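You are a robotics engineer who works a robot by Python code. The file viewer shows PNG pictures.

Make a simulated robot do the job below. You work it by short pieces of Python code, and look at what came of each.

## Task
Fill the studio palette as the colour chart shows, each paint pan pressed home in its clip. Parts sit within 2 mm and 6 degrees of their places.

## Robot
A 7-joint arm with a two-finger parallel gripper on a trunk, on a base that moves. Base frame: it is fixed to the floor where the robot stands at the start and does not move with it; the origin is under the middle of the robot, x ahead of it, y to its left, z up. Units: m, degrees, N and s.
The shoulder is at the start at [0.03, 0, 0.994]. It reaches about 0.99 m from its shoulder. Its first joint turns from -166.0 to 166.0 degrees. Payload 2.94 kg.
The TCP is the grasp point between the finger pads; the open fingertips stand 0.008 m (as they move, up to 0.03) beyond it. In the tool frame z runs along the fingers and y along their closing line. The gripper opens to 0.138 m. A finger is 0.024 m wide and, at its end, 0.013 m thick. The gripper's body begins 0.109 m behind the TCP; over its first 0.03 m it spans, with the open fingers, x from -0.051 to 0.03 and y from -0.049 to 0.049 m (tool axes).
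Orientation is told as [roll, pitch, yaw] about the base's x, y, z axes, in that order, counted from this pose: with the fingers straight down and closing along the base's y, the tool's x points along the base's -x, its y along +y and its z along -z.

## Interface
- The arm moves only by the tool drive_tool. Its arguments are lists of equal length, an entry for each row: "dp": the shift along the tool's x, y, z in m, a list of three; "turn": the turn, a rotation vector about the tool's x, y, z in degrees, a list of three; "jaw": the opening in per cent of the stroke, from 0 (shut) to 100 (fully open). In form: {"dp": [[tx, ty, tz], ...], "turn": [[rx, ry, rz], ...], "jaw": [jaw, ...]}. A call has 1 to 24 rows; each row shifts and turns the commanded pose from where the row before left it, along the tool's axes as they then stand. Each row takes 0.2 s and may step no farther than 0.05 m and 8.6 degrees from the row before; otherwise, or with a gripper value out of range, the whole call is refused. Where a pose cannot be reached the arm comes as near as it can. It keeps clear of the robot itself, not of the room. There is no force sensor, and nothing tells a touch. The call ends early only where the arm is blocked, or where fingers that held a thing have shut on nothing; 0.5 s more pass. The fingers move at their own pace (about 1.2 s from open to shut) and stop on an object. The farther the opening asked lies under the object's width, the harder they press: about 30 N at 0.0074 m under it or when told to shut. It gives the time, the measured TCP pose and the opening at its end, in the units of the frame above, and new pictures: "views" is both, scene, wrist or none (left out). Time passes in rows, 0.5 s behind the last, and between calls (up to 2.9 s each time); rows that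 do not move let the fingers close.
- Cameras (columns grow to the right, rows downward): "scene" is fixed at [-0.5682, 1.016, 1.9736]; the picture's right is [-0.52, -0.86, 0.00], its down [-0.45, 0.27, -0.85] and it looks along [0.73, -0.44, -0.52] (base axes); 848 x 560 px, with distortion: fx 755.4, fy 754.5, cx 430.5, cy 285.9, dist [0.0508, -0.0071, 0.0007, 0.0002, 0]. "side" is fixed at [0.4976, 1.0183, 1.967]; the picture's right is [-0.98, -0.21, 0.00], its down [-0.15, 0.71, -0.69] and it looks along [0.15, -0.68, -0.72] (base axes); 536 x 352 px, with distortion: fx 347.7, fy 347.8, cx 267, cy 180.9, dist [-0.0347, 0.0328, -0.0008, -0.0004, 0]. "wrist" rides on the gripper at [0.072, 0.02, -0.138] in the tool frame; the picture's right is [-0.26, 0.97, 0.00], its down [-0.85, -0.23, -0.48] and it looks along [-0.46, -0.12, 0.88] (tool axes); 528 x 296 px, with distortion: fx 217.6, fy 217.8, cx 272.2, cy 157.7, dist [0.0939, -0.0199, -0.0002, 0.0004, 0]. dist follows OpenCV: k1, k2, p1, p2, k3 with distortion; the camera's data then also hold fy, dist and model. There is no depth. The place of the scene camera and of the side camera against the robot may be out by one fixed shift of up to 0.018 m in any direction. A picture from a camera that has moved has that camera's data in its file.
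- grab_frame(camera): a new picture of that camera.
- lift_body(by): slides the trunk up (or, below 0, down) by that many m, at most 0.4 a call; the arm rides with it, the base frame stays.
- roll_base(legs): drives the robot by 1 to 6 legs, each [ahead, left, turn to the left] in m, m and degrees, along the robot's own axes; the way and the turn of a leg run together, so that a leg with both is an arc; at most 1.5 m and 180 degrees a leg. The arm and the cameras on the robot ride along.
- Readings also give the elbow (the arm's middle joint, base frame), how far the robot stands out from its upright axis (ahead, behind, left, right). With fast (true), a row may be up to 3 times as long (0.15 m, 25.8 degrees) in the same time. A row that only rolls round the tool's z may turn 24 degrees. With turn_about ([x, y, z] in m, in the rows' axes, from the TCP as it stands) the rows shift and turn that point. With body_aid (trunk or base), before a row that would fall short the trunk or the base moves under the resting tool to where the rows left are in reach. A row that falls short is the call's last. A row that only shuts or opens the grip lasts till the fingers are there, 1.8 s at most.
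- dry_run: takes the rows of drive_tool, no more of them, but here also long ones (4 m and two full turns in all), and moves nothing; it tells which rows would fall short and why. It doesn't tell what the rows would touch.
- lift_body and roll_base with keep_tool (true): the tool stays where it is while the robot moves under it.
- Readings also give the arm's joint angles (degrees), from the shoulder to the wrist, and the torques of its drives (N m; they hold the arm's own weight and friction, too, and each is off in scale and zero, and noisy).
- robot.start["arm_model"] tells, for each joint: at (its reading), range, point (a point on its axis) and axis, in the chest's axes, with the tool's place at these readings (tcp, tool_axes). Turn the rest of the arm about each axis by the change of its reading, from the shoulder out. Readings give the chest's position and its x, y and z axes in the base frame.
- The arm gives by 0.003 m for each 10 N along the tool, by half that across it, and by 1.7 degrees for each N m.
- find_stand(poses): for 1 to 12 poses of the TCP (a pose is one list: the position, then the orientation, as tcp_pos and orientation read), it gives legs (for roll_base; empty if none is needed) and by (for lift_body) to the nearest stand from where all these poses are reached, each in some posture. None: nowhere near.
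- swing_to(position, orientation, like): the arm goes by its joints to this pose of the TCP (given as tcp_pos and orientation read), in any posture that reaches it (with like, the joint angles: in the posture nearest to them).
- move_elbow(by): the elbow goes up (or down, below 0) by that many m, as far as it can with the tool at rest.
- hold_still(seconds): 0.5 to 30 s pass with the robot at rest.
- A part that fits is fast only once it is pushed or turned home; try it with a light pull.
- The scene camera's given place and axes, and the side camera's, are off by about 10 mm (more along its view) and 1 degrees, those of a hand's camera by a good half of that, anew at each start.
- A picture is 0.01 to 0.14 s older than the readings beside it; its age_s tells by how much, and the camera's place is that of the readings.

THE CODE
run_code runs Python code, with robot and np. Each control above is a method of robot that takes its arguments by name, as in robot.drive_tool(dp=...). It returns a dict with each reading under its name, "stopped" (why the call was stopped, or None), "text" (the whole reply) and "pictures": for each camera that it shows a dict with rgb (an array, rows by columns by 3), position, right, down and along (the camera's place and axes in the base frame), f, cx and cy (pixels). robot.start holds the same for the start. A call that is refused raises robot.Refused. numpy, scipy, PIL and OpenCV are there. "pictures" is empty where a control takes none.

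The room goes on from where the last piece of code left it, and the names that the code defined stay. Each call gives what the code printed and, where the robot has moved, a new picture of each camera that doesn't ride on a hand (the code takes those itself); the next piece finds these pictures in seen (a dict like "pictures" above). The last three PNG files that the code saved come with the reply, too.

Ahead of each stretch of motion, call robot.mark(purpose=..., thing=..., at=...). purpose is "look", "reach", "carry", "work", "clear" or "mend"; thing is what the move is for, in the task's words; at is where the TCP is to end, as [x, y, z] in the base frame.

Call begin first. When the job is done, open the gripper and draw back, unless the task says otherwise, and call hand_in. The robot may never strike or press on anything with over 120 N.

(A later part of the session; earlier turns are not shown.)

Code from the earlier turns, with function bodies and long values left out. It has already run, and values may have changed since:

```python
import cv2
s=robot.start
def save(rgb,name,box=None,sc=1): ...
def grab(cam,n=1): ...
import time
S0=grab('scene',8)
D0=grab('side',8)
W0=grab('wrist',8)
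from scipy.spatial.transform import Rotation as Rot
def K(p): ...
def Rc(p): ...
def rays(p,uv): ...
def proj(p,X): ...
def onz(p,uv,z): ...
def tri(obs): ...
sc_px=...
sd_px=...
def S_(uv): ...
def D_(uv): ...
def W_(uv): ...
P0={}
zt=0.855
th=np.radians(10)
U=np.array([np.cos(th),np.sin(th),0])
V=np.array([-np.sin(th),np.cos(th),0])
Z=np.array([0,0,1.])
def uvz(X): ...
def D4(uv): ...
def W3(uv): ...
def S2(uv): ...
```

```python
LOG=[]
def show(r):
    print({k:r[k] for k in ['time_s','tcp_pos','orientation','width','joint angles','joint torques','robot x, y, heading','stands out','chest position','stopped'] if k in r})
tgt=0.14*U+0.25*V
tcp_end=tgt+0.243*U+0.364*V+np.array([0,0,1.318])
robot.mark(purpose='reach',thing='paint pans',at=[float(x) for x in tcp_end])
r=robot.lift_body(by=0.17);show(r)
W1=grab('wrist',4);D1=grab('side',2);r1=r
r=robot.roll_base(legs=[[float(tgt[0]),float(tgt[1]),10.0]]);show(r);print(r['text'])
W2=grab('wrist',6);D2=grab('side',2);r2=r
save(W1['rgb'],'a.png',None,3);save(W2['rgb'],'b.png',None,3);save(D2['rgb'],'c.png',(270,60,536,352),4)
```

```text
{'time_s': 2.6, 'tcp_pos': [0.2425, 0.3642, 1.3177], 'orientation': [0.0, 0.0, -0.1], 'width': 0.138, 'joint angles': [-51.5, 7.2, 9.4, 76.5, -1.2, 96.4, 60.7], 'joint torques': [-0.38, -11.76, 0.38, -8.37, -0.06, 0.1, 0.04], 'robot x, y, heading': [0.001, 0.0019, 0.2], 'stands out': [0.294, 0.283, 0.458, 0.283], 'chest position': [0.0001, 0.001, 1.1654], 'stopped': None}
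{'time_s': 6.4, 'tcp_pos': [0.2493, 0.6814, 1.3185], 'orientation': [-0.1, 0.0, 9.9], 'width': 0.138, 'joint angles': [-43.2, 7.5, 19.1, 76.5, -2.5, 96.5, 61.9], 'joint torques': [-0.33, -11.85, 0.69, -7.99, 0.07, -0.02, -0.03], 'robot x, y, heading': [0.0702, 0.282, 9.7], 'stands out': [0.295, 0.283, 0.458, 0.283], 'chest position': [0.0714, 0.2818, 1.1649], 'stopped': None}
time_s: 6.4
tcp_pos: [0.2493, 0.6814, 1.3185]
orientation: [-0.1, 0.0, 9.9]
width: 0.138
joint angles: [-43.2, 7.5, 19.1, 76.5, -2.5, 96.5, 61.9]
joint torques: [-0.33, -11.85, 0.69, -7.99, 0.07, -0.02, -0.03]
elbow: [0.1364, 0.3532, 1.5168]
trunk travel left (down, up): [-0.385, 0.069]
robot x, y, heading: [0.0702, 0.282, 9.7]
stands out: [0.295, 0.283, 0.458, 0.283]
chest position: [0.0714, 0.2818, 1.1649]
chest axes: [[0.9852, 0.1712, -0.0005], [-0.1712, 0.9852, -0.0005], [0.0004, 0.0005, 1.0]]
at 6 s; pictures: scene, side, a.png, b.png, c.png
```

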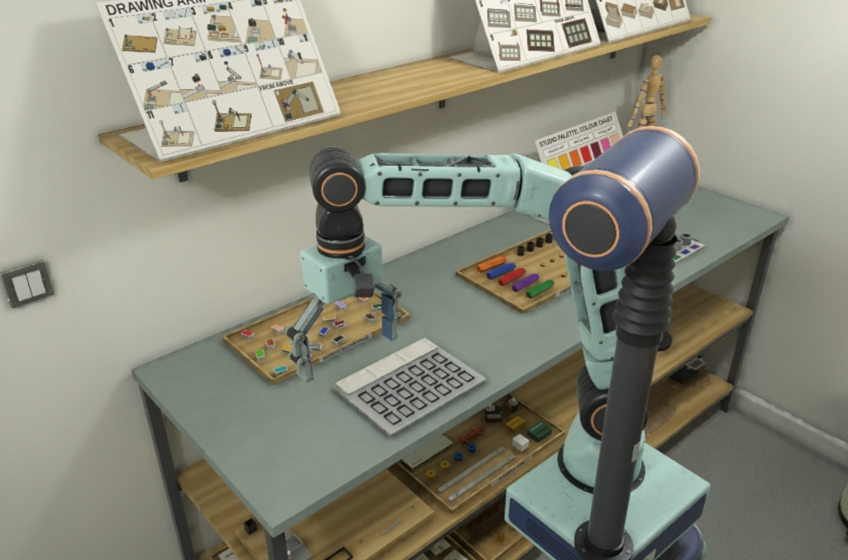

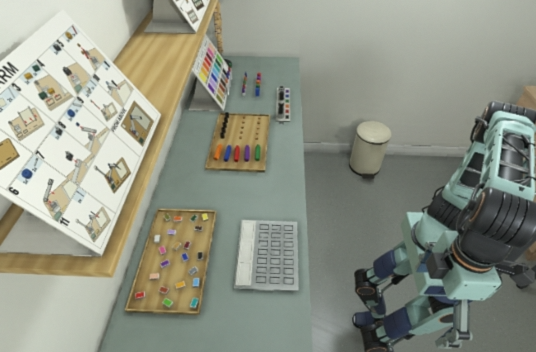

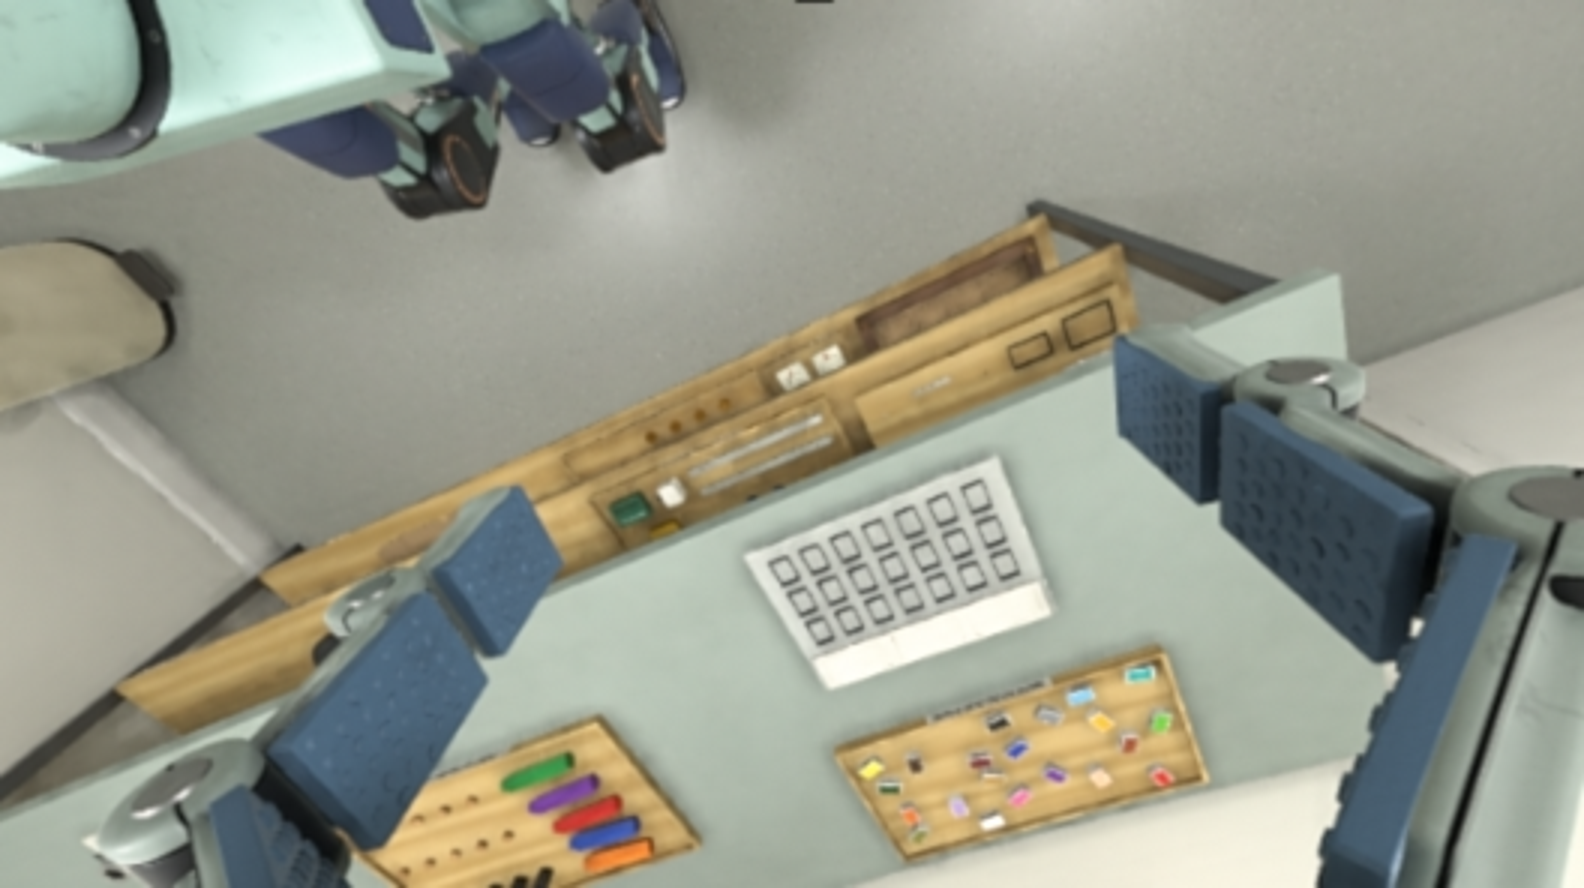

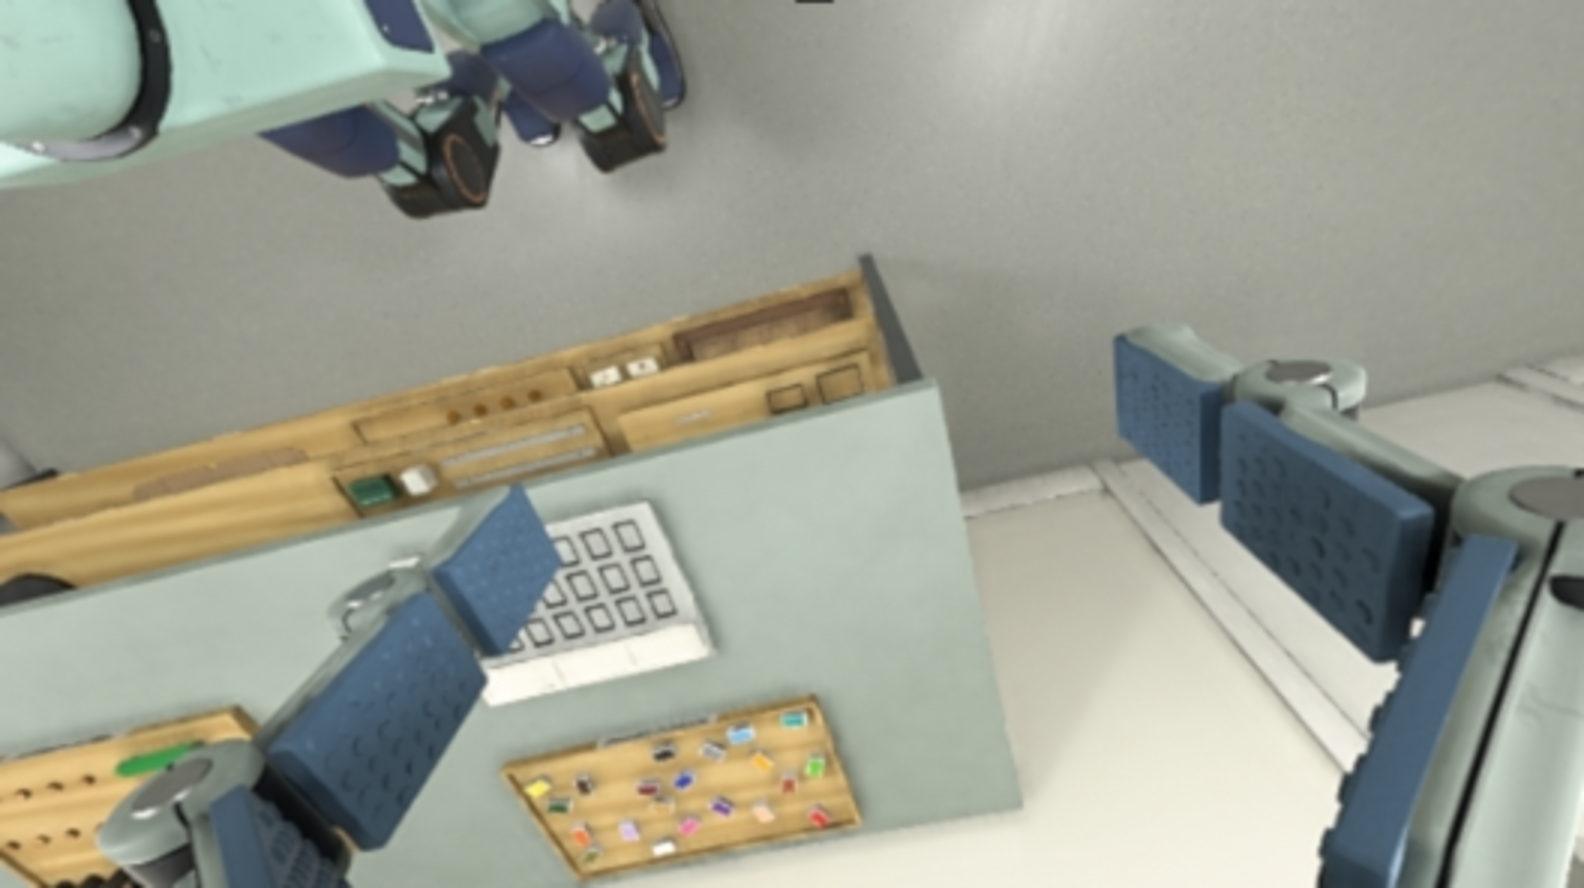

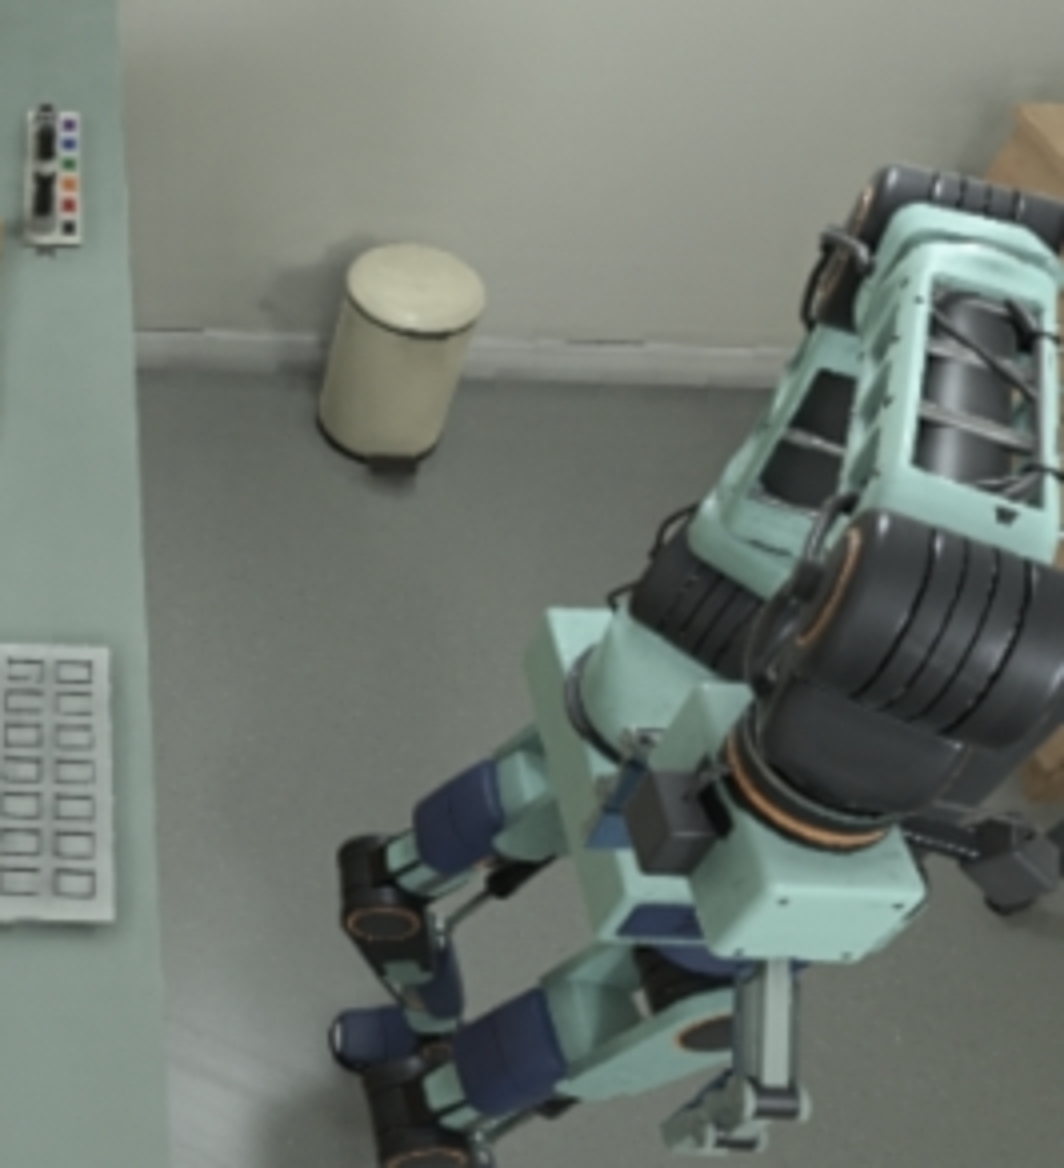

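```python
X,_=tri([(D2,D4((383,922))),(W2,W3((462,168)))]);print('knee R',uvz(X),_)
print('toe',uvz(onz(D2,[D4((332,1040))],0.03)))
print('base',uvz(np.array([0.0702,0.282,0])))
print('table',uvz(onz(W2,W3([(935,385),(1020,805),(300,543),(880,826)]),0.855)))
def F(u,v,z): return u*U+v*V+z*Z
for u in [0.85,0.9,0.95,0.98,1.0,1.03,1.06,1.1]:
    t=time.time()
    print(u,robot.find_stand(poses=[list(F(u,0.1,0.89))+[0,0,10]])['text'].replace('\n',' '),time.time()-t)
```

```text
knee R [0.2312 0.146  0.4298] [array([0.1, 1. ]), array([-1.1,  0.4])]
toe [[0.2166 0.1197 0.03  ]]
base [0.1181 0.2655 0.    ]
table [[0.5389 0.6963 0.855 ]
 [1.1815 0.6929 0.855 ]
 [0.5387 0.0082 0.855 ]
 [1.1787 0.4946 0.855 ]]
0.85 legs: [[0.075, -0.075, 0.0]] by: 0.0 0.3065226078033447
0.9 legs: [[0.075, -0.15, 0.0]] by: 0.0 0.18009614944458008
0.95 legs: None by: None 0.2686324119567871
0.98 legs: None by: None 0.2602527141571045
1.0 legs: None by: None 0.2610054016113281
1.03 legs: None by: None 0.2712588310241699
1.06 legs: None by: None 0.2542533874511719
1.1 legs: None by: None 0.24144768714904785
at 6 s; pictures: scene, side
```

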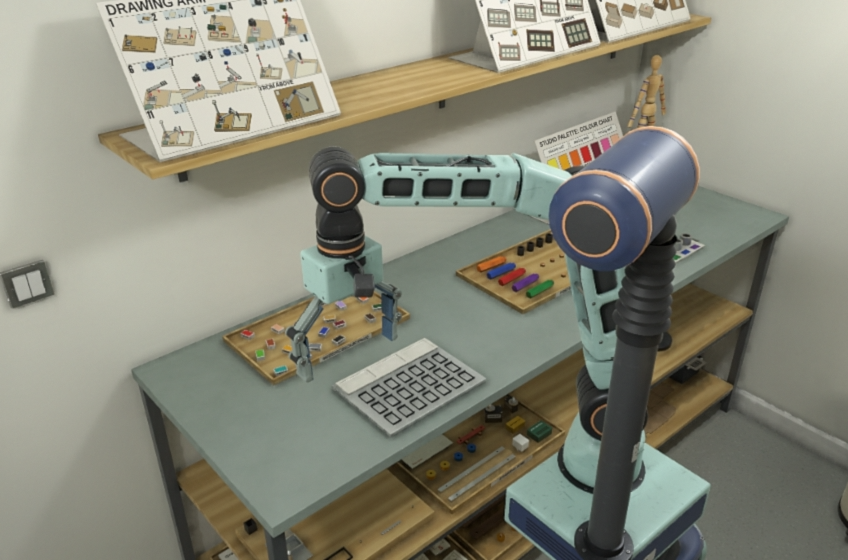

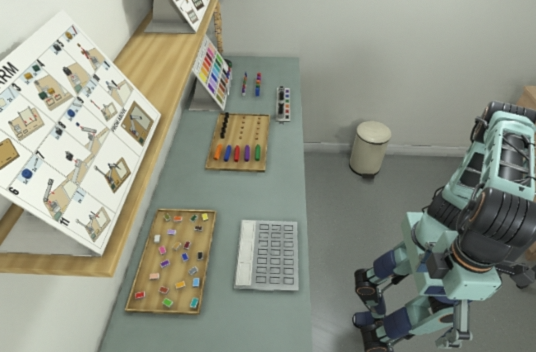

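```python
robot.mark(purpose='reach',thing='paint pans',at=[float(x) for x in np.array(r['tcp_pos'])+0.135*U])
t0=r['time_s']
r=robot.roll_base(legs=[[0.06,0,0]]);show(r);print(r['time_s']-t0);t0=r['time_s']
r=robot.roll_base(legs=[[0.075,0,0]]);show(r);print(r['time_s']-t0);print(r['text'])
print(uvz(np.array(r['chest position'])))
W3_=grab('wrist',6);r3=r
save(W3_['rgb'],'a.png',None,3)
```

```text
{'time_s': 7.6, 'tcp_pos': [0.3071, 0.6911, 1.3184], 'orientation': [0.0, 0.0, 10.0], 'width': 0.138, 'joint angles': [-43.1, 7.4, 19.1, 76.6, -2.4, 96.4, 61.9], 'joint torques': [-0.61, -11.07, 0.58, -8.28, 0.02, 0.06, -0.02], 'robot x, y, heading': [0.1289, 0.2882, 9.9], 'stands out': [0.295, 0.283, 0.458, 0.283], 'chest position': [0.131, 0.2905, 1.1639], 'stopped': None}
1.1999999999999993
{'time_s': 8.9, 'tcp_pos': [0.3795, 0.7035, 1.3176], 'orientation': [0.0, 0.1, 10.1], 'width': 0.138, 'joint angles': [-43.1, 7.4, 19.1, 76.6, -2.4, 96.4, 61.9], 'joint torques': [-0.62, -11.46, 0.73, -7.92, -0.04, -0.03, 0.01], 'robot x, y, heading': [0.2023, 0.3027, 10.1], 'stands out': [0.294, 0.283, 0.458, 0.283], 'chest position': [0.204, 0.304, 1.1644], 'stopped': None}
1.3000000000000007
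time_s: 8.9
tcp_pos: [0.3795, 0.7035, 1.3176]
orientation: [0.0, 0.1, 10.1]
width: 0.138
joint angles: [-43.1, 7.4, 19.1, 76.6, -2.4, 96.4, 61.9]
joint torques: [-0.62, -11.46, 0.73, -7.92, -0.04, -0.03, 0.01]
elbow: [0.271, 0.3774, 1.5179]
trunk travel left (down, up): [-0.385, 0.069]
robot x, y, heading: [0.2023, 0.3027, 10.1]
stands out: [0.294, 0.283, 0.458, 0.283]
chest position: [0.204, 0.304, 1.1644]
chest axes: [[0.9847, 0.1744, -0.0003], [-0.1744, 0.9847, 0.0], [0.0002, 0.0001, 1.0]]
[0.2537 0.264  1.1644]
at 9 s; pictures: scene, side, a.png
```

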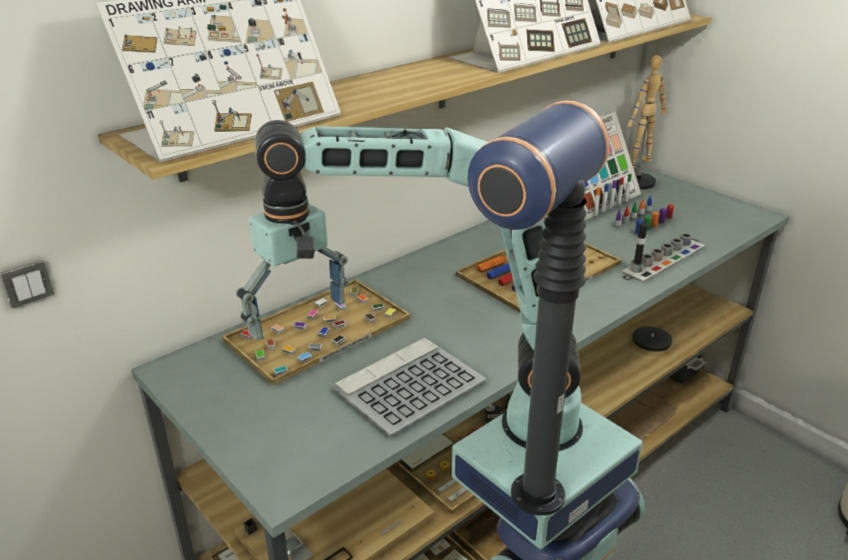

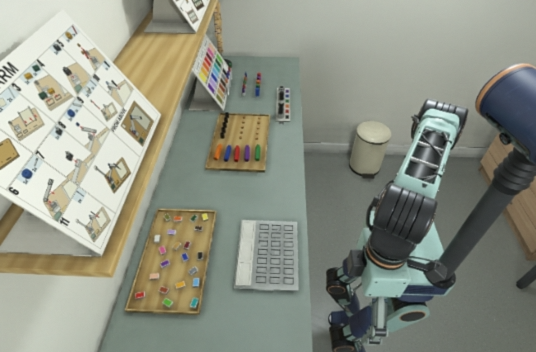

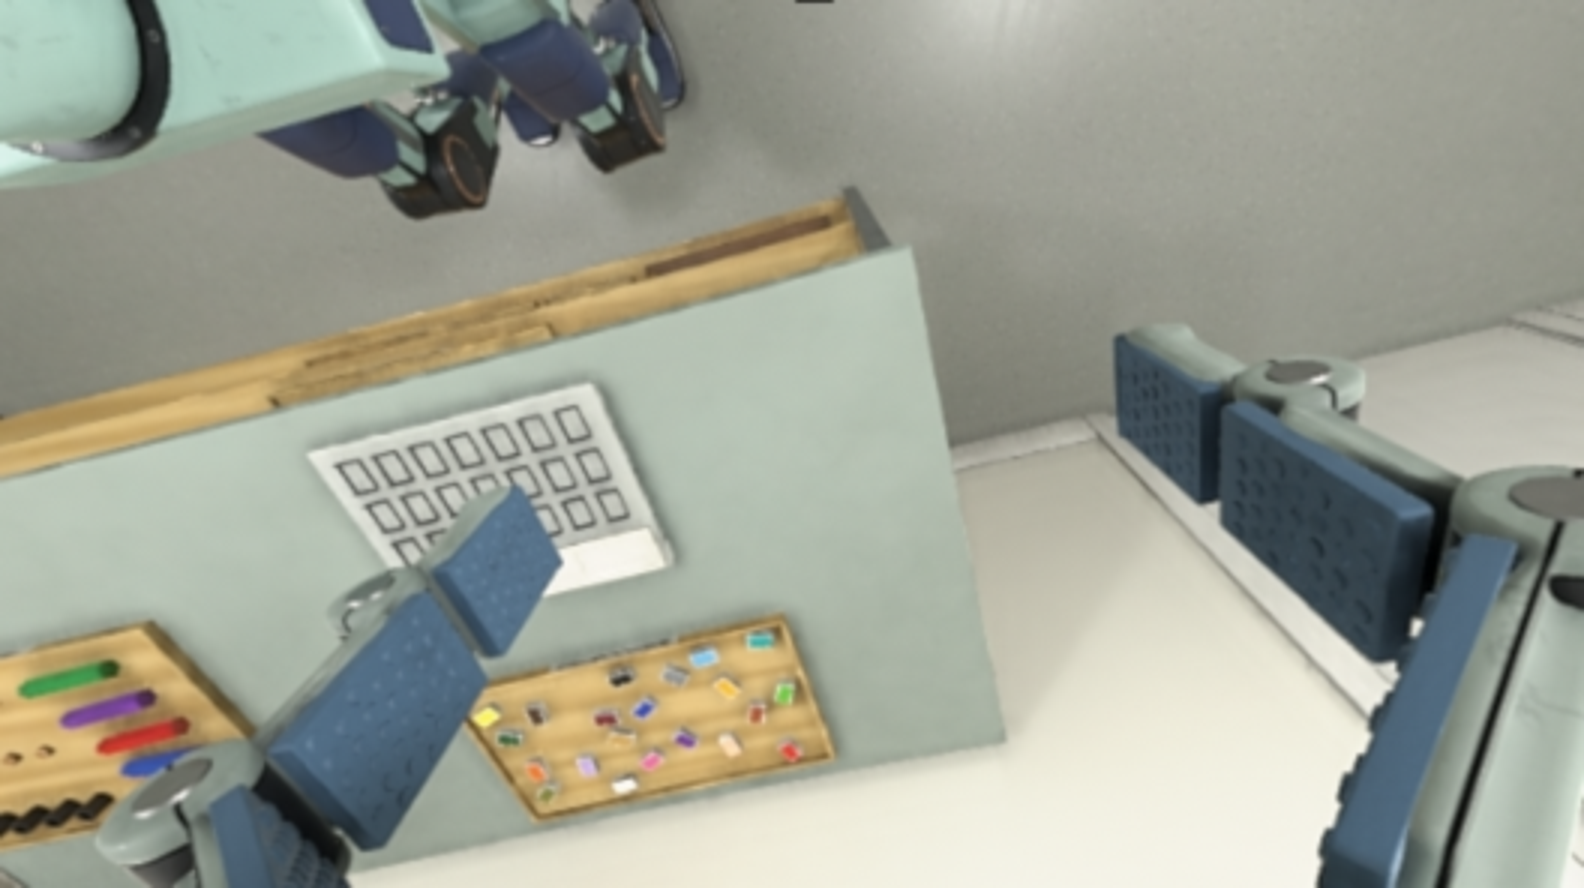

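```python
X,e=tri([(W0,W3((1183,268))),(W1,W3((1120,245))),(W2,W3((868,318))),(W3_,W3((853,220)))]);print('mid shelf corner',uvz(X),e)
X,e=tri([(W0,W3((1077,229))),(W1,W3((1046,216))),(W2,W3((860,271))),(W3_,W3((842,199)))]);print('low shelf corner',uvz(X),e)
X,e=tri([(W0,W3((1531,328))),(W1,W3((1338,275))),(W2,W3((936,387))),(W3_,W3((911,250)))]);print('table corner',uvz(X),e)
print('knee fronts',uvz(onz(W3_,W3([(415,218),(486,206),(606,170),(663,150)]),0.44)))
for k,a in dict(teal=[(1224,813),(1139,674),(793,719),(759,639)],leaf=[(1246,865),(1161,722),(814,767),(784,693)],sky=[(1147,835),(1080,695),(740,734),(704,658)]).items():
    X,e=tri([(p,W3(q)) for p,q in zip([W0,W1,W2,W3_],a)]);print(k,uvz(X),uvz(P0[k]),e)
def Rtool(o): return Rot.from_euler('xyz',o,degrees=True).as_matrix()@np.diag([-1.,1,-1])
for p,rr in [(W0,s),(W1,r1),(W2,r2),(W3_,r3)]:
    R=Rtool(rr['orientation']);print(R.T@(p['position']-np.array(rr['tcp_pos'])),Rot.from_matrix(R.T@Rc(p)).as_rotvec(degrees=True))
AM=s['arm_model']
def fk(q,full=False):
    R=np.eye(3);t=np.zeros(3);pts=[]
    for i in range(7):
        a=np.array(AM['axis'][i]);a=a/np.linalg.norm(a);p=np.array(AM['point'][i])
        pts.append(R@p+t)
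        Ri=Rot.from_rotvec(a*np.radians(q[i]-AM['at'][i])).as_matrix()
        t=R@(p-Ri@p)+t;R=R@Ri
    if full: return R@np.array(AM['tcp'])+t,R@np.array(AM['tool_axes']).T,np.array(pts)
    return R@np.array(AM['tcp'])+t,R@np.array(AM['tool_axes']).T
for q4 in [2,11,20,30,40,140,145,147]:
    _,_,pts=fk([0,30,0,q4,0,60,0],True);print(q4,np.linalg.norm(pts[5]-pts[1]))
```

```text
mid shelf corner [0.5537 0.6548 0.5059] [array([-0.5,  0.2]), array([ 0.7, -0.3]), array([ 1.2, -0.7]), array([-1.6,  0.9])]
low shelf corner [0.5607 0.6553 0.1587] [array([-0.1,  0.1]), array([ 0.1, -0.2]), array([-0., -0.]), array([-0. ,  0.1])]
table corner [0.5413 0.698  0.8569] [array([-0.6, -0.2]), array([ 0.6, -0.4]), array([0.5, 0.2]), array([-0.7,  0.3])]
knee fronts [[0.4059 0.0603 0.44  ]
 [0.4146 0.1634 0.44  ]
 [0.4125 0.3451 0.44  ]
 [0.409  0.4306 0.44  ]]
teal [0.9159 0.443  0.8797] [0.9278 0.4271 0.8639] [array([-0.2, -0.4]), array([0.3, 0. ]), array([ 0.1, -0.1]), array([-0.3,  0.3])]
leaf [1.0038 0.4471 0.8798] [1.0165 0.4311 0.8648] [array([0.1, 0.4]), array([-0. ,  0.2]), array([ 0.4, -0.5]), array([-0.4,  0.1])]
sky [0.9248 0.3721 0.8786] [0.9353 0.3543 0.8644] [array([-0.2, -0.1]), array([0.1, 0.3]), array([ 0.4, -0.1]), array([-0.4, -0.2])]
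[ 0.0735  0.0197 -0.1405] [-19.937  -25.9061 102.7334]
[ 0.0724  0.0194 -0.1402] [-19.8526 -25.98   102.5785]
[ 0.0744  0.019  -0.1392] [-19.8851 -25.9867 102.8309]
[ 0.0744  0.021  -0.1417] [-19.8687 -25.9938 102.7192]
2 0.7111731914962873
11 0.7133735153090812
20 0.7111765033901364
30 0.7035954093440978
40 0.6906606226186811
140 0.30726435064248625
145 0.2789057352816629
147 0.2674117360661677
at 9 s; pictures: none, as the robot has not moved
```

```python
robot.mark(purpose='reach',thing='paint pans',at=[float(x) for x in np.array(r['tcp_pos'])+0.097*U])
t0=r['time_s']
r=robot.roll_base(legs=[[0.097,0,0]]);print(r['time_s']-t0);print(r['text'])
print(uvz(np.array(r['chest position'])))
W4=grab('wrist',6);r4=r
save(W4['rgb'],'a.png',None,3)
```

```text
2.799999999999999
time_s: 11.7
tcp_pos: [0.3999, 0.7086, 1.3182]
orientation: [0.0, 0.1, 10.0]
width: 0.138
joint angles: [-43.1, 7.4, 19.1, 76.6, -2.4, 96.4, 61.9]
joint torques: [-0.78, -11.3, 0.67, -8.0, -0.01, 0.05, -0.01]
elbow: [0.2895, 0.3802, 1.5173]
trunk travel left (down, up): [-0.385, 0.069]
robot x, y, heading: [0.2244, 0.3076, 9.9]
stands out: [0.294, 0.283, 0.457, 0.283]
chest position: [0.2238, 0.3078, 1.1646]
chest axes: [[0.9847, 0.1743, 0.0], [-0.1743, 0.9847, 0.0], [0.0, 0.0, 1.0]]
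stopped in leg 1: the robot was blocked (the scanner: something stands in the base's way); the commanded pose is now the measured one
[0.2738 0.2643 1.1646]
at 12 s; pictures: scene, side, a.png
```

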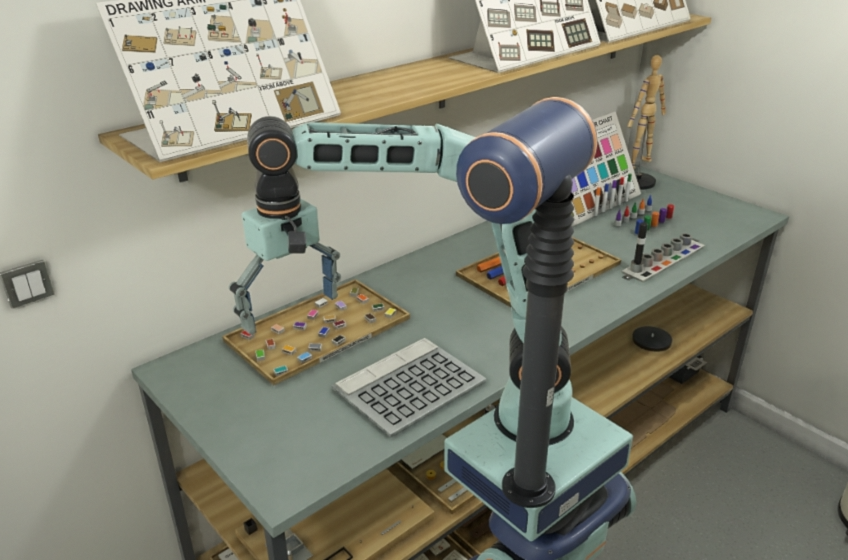

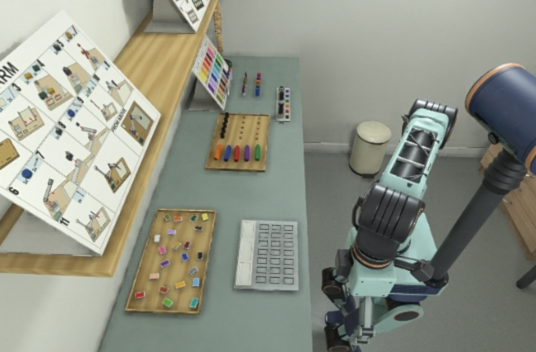

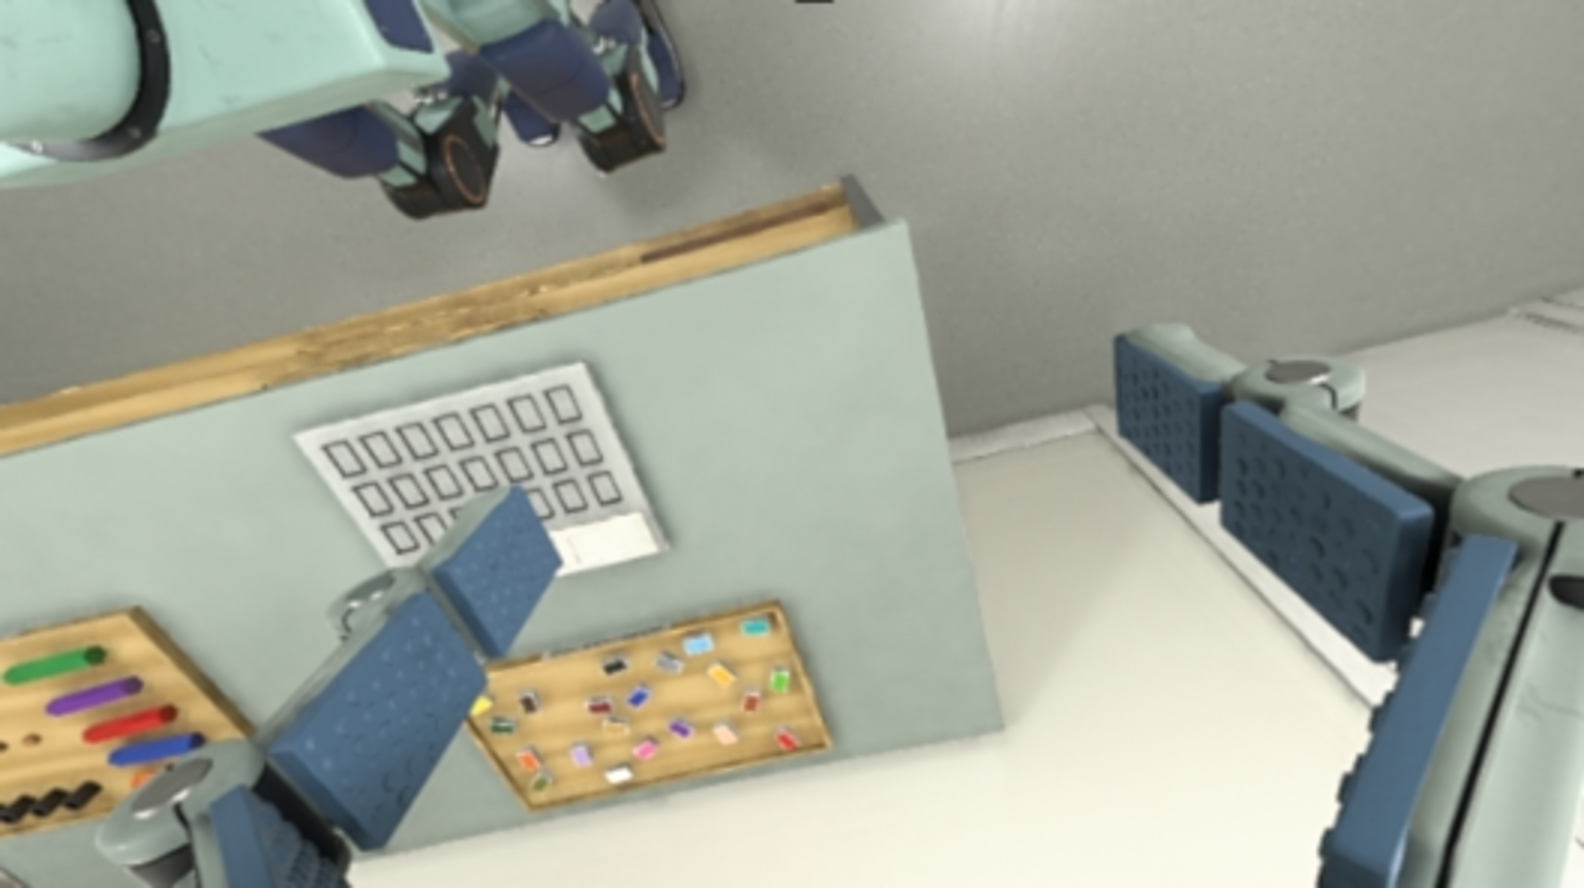

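```python
from scipy.spatial.transform import Slerp
RT=Rot.from_euler('z',10,degrees=True).as_matrix()   # table frame -> base
def Rt(yaw=0,tilt=0,roll=0):
    # tool orientation in base; yaw rel. to table u axis; tilt>0: fingers point forward (about closing axis)
    return RT@Rot.from_euler('ZYX',[yaw,-tilt,roll],degrees=True).as_matrix()@np.diag([-1.,1,-1])
class C: pass
C.p=np.array(r['tcp_pos']);C.R=Rtool(r['orientation']);C.jaw=100.;C.r=r
def J(w): return float(np.clip(w/0.138*100,0,100))
def rows_from(poses):
    dp=[];tn=[];jw=[];p=C.p.copy();R=C.R.copy()
    for (q,Q,j) in poses:
        dp.append([float(x) for x in R.T@(q-p)]);tn.append([float(x) for x in Rot.from_matrix(R.T@Q).as_rotvec(degrees=True)]);jw.append(float(j));p=q;R=Q
    return dict(dp=dp,turn=tn,jaw=jw)
def run(poses,quiet=False,**kw):
    for i in range(0,len(poses),24):
        ch=poses[i:i+24]
        r=robot.drive_tool(**rows_from(ch),**kw)
        C.p,C.R,C.jaw=np.array(ch[-1][0]),np.array(ch[-1][1]),ch[-1][2];C.r=r
        LOG.append((C.p.copy(),C.R.copy(),C.jaw,{k:v for k,v in r.items() if k!='pictures'}))
        if r['stopped']:
            print('STOPPED',r['text']);C.p=np.array(r['tcp_pos']);C.R=Rtool(r['orientation']);raise RuntimeError('stopped')
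    if not quiet: st()
    return r
def st():
    r=C.r
    e=RT.T@(np.array(r['tcp_pos'])-C.p)*1000;er=Rot.from_matrix(Rtool(r['orientation'])@C.R.T).as_rotvec(degrees=True)
    extra=[l for l in r['text'].split('\n') if ':' not in l or l.split(':')[0] not in r]
    print('t',r['time_s'],'cmd',uvz(C.p),'err mm',np.round(e,1),'deg',np.round(RT.T@er,2),'w',r['width'],'q',r['joint angles'],'tq',r['joint torques'],'chest z',r['chest position'][2],extra)
def path(pts,R1=None,j1=None,vmax=0.04,wmax=7.5,rspan=(0,1),jspan=(0,1),blend=0.03,nmin=2):
    # rounded polyline from the commanded pose through pts, eased at both ends
    P=[C.p]+[np.array(x,float) for x in pts]
    dense=[P[0]]
    for i in range(1,len(P)-1):
        a,b,c=P[i-1],P[i],P[i+1]
        la,lc=np.linalg.norm(b-a),np.linalg.norm(c-b)
        da=min(blend,la*0.5);dc=min(blend,lc*0.5)
        A=b+(a-b)/la*da;B=b+(c-b)/lc*dc
        for t in np.linspace(0,1,12): dense.append((1-t)**2*A+2*t*(1-t)*b+t*t*B)
    dense.append(P[-1]);dense=np.array(dense)
    sl=np.r_[0,np.cumsum(np.linalg.norm(np.diff(dense,axis=0),axis=1))+1e-12*np.arange(1,len(dense))]
    R1=C.R if R1 is None else R1;j1=C.jaw if j1 is None else j1
    rv=Rot.from_matrix(C.R.T@R1).as_rotvec()
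    ss=np.linspace(0,1,400)
    def fr(s,sp):
        x=np.clip((s-sp[0])/(sp[1]-sp[0]),0,1);return x
    cost=np.r_[0,np.cumsum(np.maximum(np.diff(ss)*sl[-1]/vmax,np.diff(fr(ss,rspan))*np.degrees(np.linalg.norm(rv))/wmax)+1e-9)]
    n=nmin
    while True:
        k=np.arange(n);w=np.minimum(1,np.minimum((k+0.7)/2.7,(n-k-0.3)/2.7))
        if w.sum()>=cost[-1]: break
        n+=1
    S=np.interp(np.cumsum(w)/w.sum()*cost[-1],cost,ss);S[-1]=1
    out=[]
    for s_ in S:
        p=np.array([np.interp(s_*sl[-1],sl,dense[:,k]) for k in range(3)])
        out.append((p,C.R@Rot.from_rotvec(rv*fr(s_,rspan)).as_matrix(),C.jaw+(j1-C.jaw)*fr(s_,jspan)))
    return out
PICS=[]
def look(tag,n=4):
    p=grab('wrist',n);p['cp']=C.p.copy();p['cR']=C.R.copy();p['tp']=np.array(C.r['tcp_pos']);p['tR']=Rtool(C.r['orientation']);p['w']=C.r['width'];p['tag']=tag;p['q']=C.r['joint angles']
    PICS.append(p);return p
ps=path([F(0.62,0.31,1.0)],Rt(0))
print(len(ps),robot.dry_run(**rows_from(ps))['text'])
robot.mark(purpose='reach',thing='lemon paint pan',at=[float(x) for x in F(0.938,0.09,0.895)])
run(ps)
A1=look('pal1',6);save(A1['rgb'],'a.png',None,3)
```

```text
14 every row is in reach
t 16.4 cmd [0.62 0.31 1.  ] err mm [-1.  -0.1  0.6] deg [0.1 0.2 0.1] w 0.138 q [65.8, 38.8, 89.9, 134.4, -48.3, 56.8, 55.5] tq [-0.55, -8.44, 5.7, -4.94, -0.09, -0.13, 0.05] chest z 1.1646 []
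at 16 s; pictures: scene, side, a.png
```

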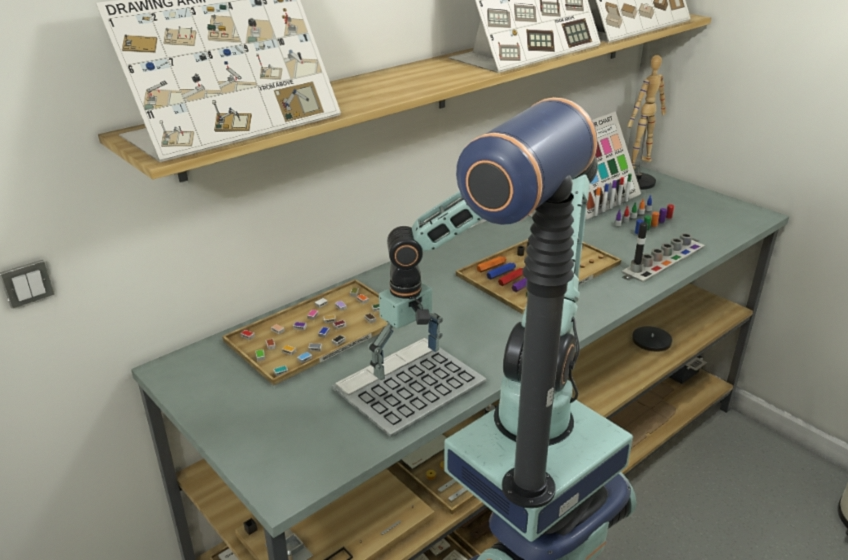

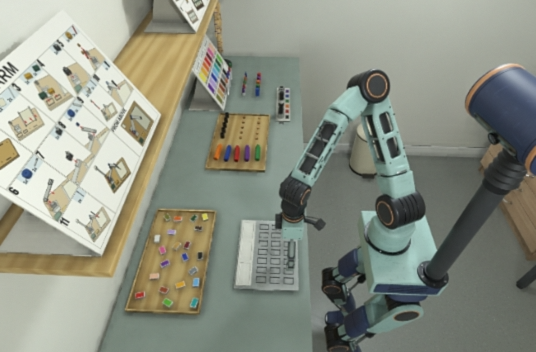

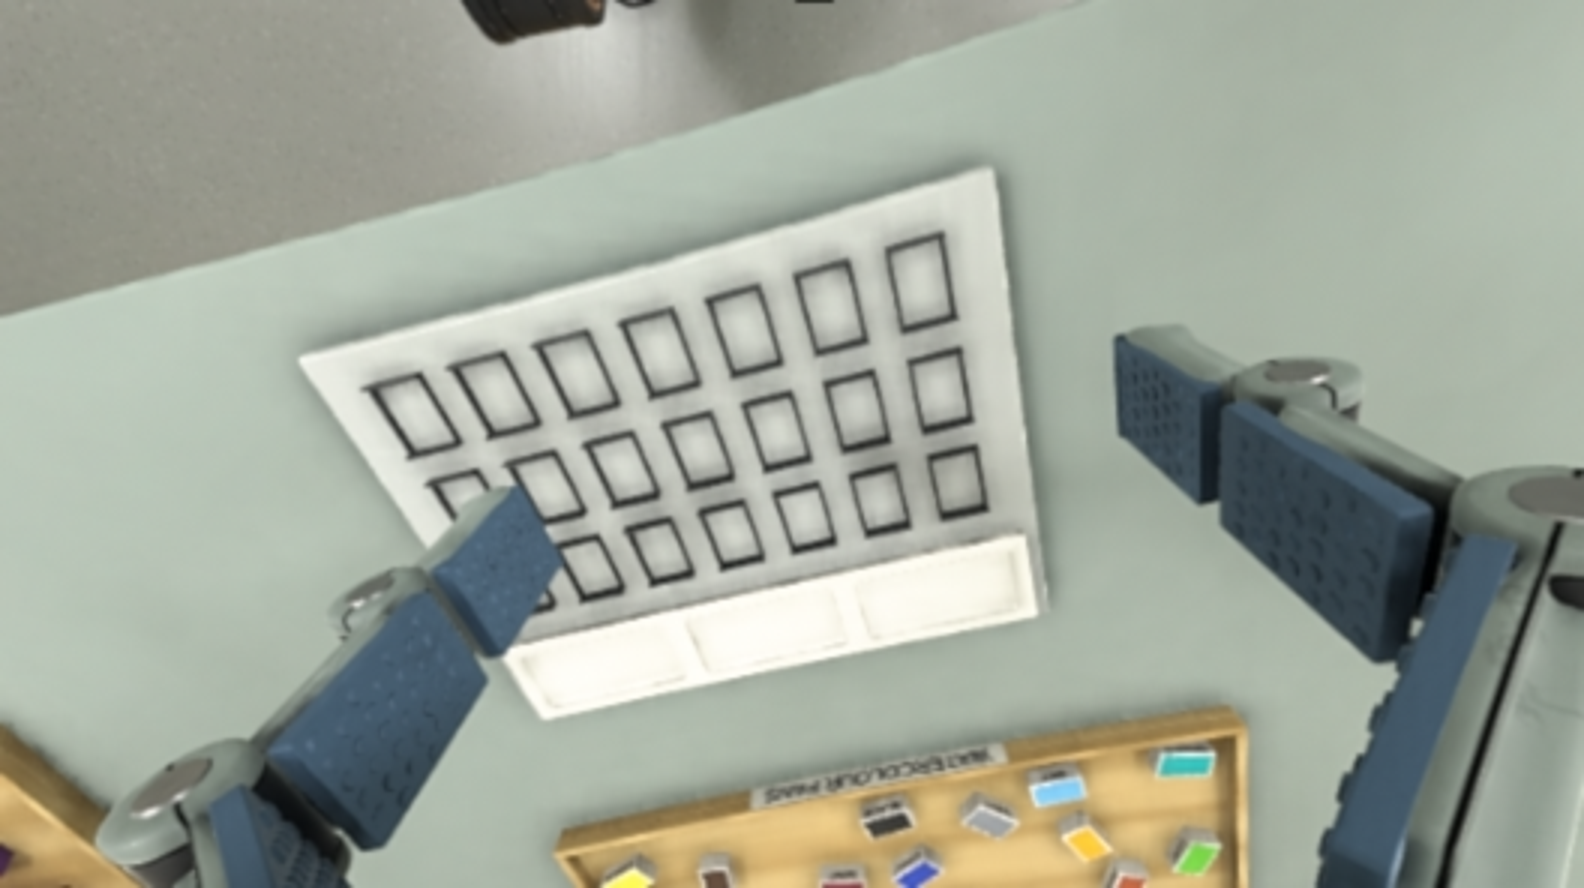

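```python
def ortho(p,u0,u1,v0,v1,z,res=0.0004):
    # up = +u, left = +v
    us=np.arange(u1,u0,-res);vs=np.arange(v1,v0,-res)
    vv,uu=np.meshgrid(vs,us)
    X=uu.reshape(-1,1)*U+vv.reshape(-1,1)*V+z*Z
    m=proj(p,X).astype(np.float32).reshape(uu.shape+(2,))
    return np.clip(cv2.remap(p['rgb'].astype(np.float32),m[...,0],m[...,1],cv2.INTER_CUBIC),0,255)
save(ortho(S0,0.88,1.18,0.03,0.49,0.866),'a.png')
save(ortho(D0,0.88,1.18,0.03,0.49,0.866),'b.png')
save(ortho(A1,0.55,0.82,0.08,0.40,0.866,0.0003),'c.png')
```

```text
at 16 s; pictures: a.png, b.png, c.png
```

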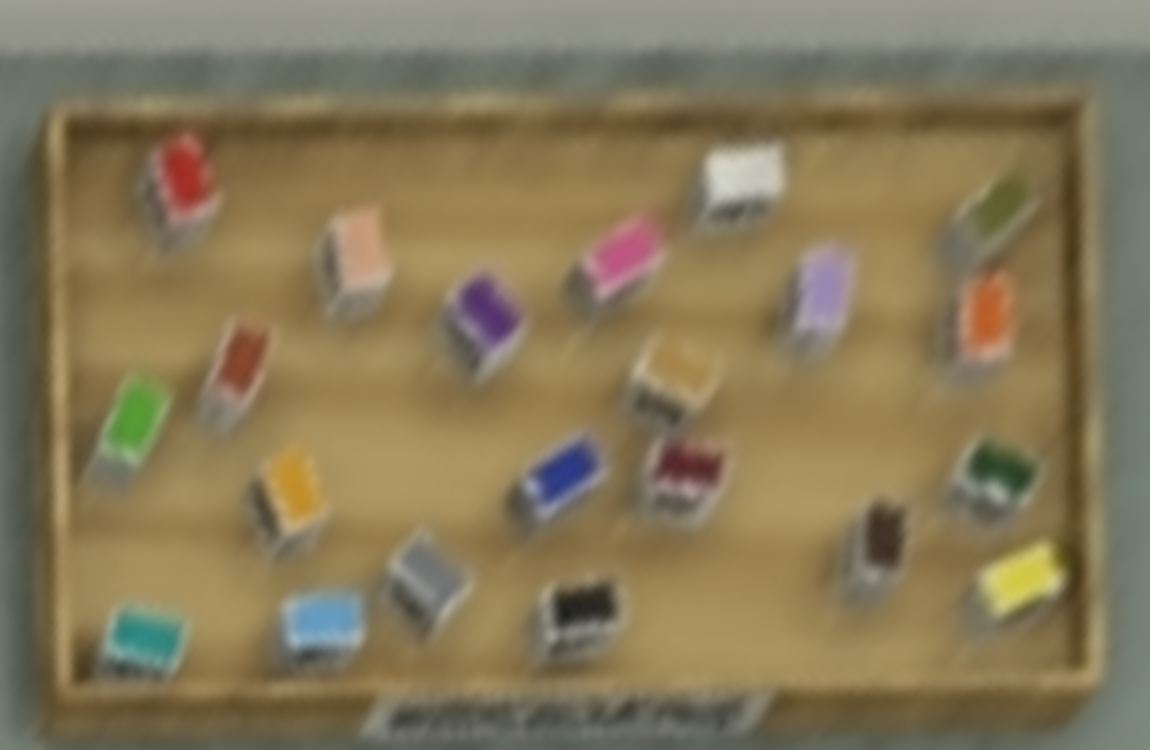

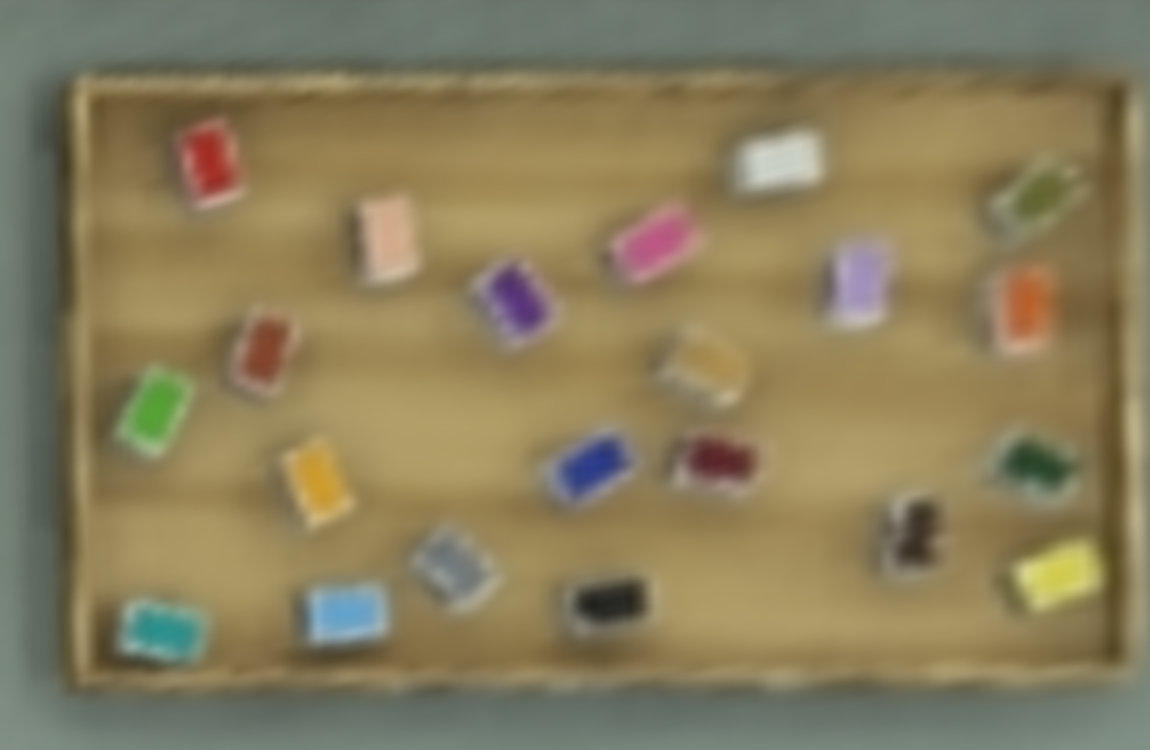

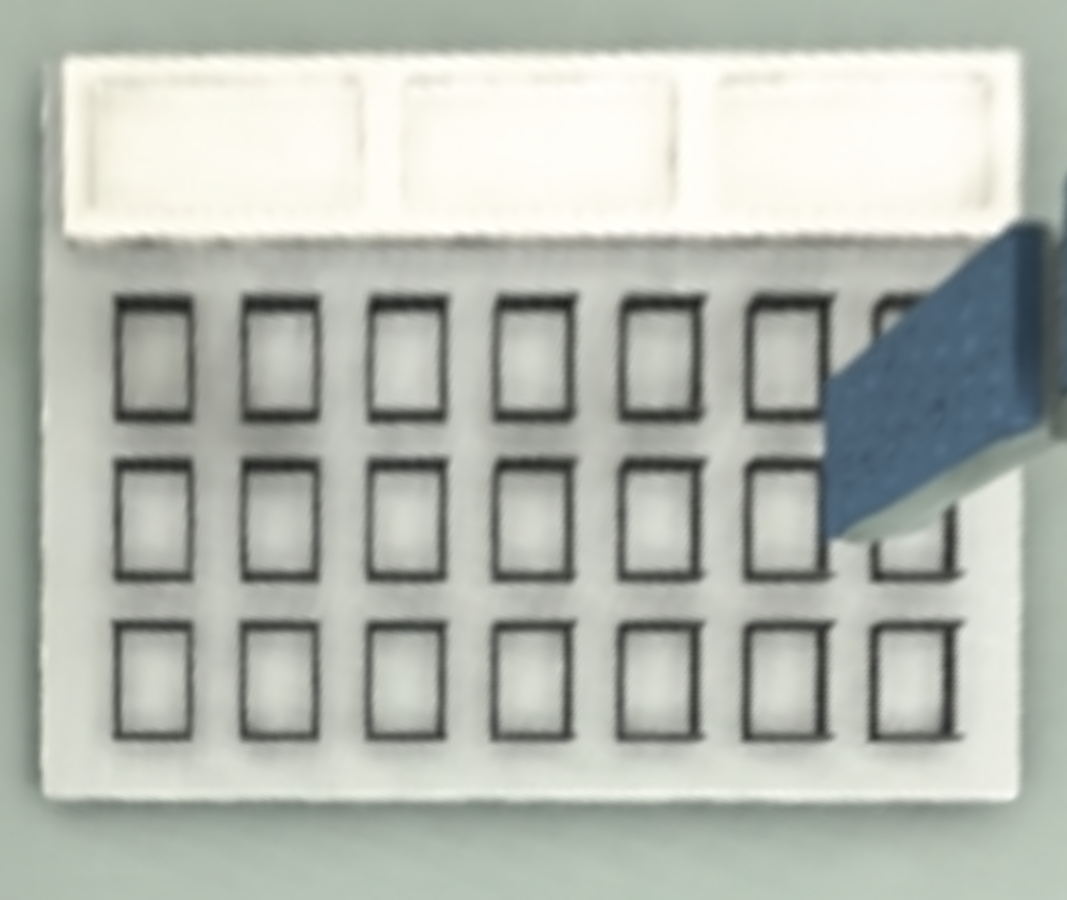

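```python
def L(x): return [float(a) for a in x]
robot.mark(purpose='reach',thing='umber paint pan',at=L(F(0.955,0.145,0.895)))
run(path([F(0.705,0.255,0.955)],Rt(-2)))
A2=look('pal2',6);save(A2['rgb'],'a.png',None,3)
run(path([F(0.905,0.19,0.97)],Rt(-5)))
A3=look('tray1',6);save(A3['rgb'],'b.png',None,3)
```

```text
t 17.8 cmd [0.705 0.255 0.955] err mm [1.4 0.6 1.2] deg [0.11 0.2  0.3 ] w 0.138 q [57.5, 48.0, 73.0, 121.1, -56.8, 58.1, 48.9] tq [-0.75, -12.33, 7.16, -4.19, -0.12, -0.07, 0.04] chest z 1.1647 []
t 20.0 cmd [0.905 0.19  0.97 ] err mm [-1.1  1.7 -0.2] deg [0.02 0.2  0.1 ] w 0.138 q [39.2, 64.0, 64.5, 73.2, -56.6, 76.1, 28.7] tq [-0.91, -19.68, 7.68, -5.22, -0.15, -0.09, -0.02] chest z 1.1645 []
at 20 s; pictures: scene, side, a.png, b.png
```

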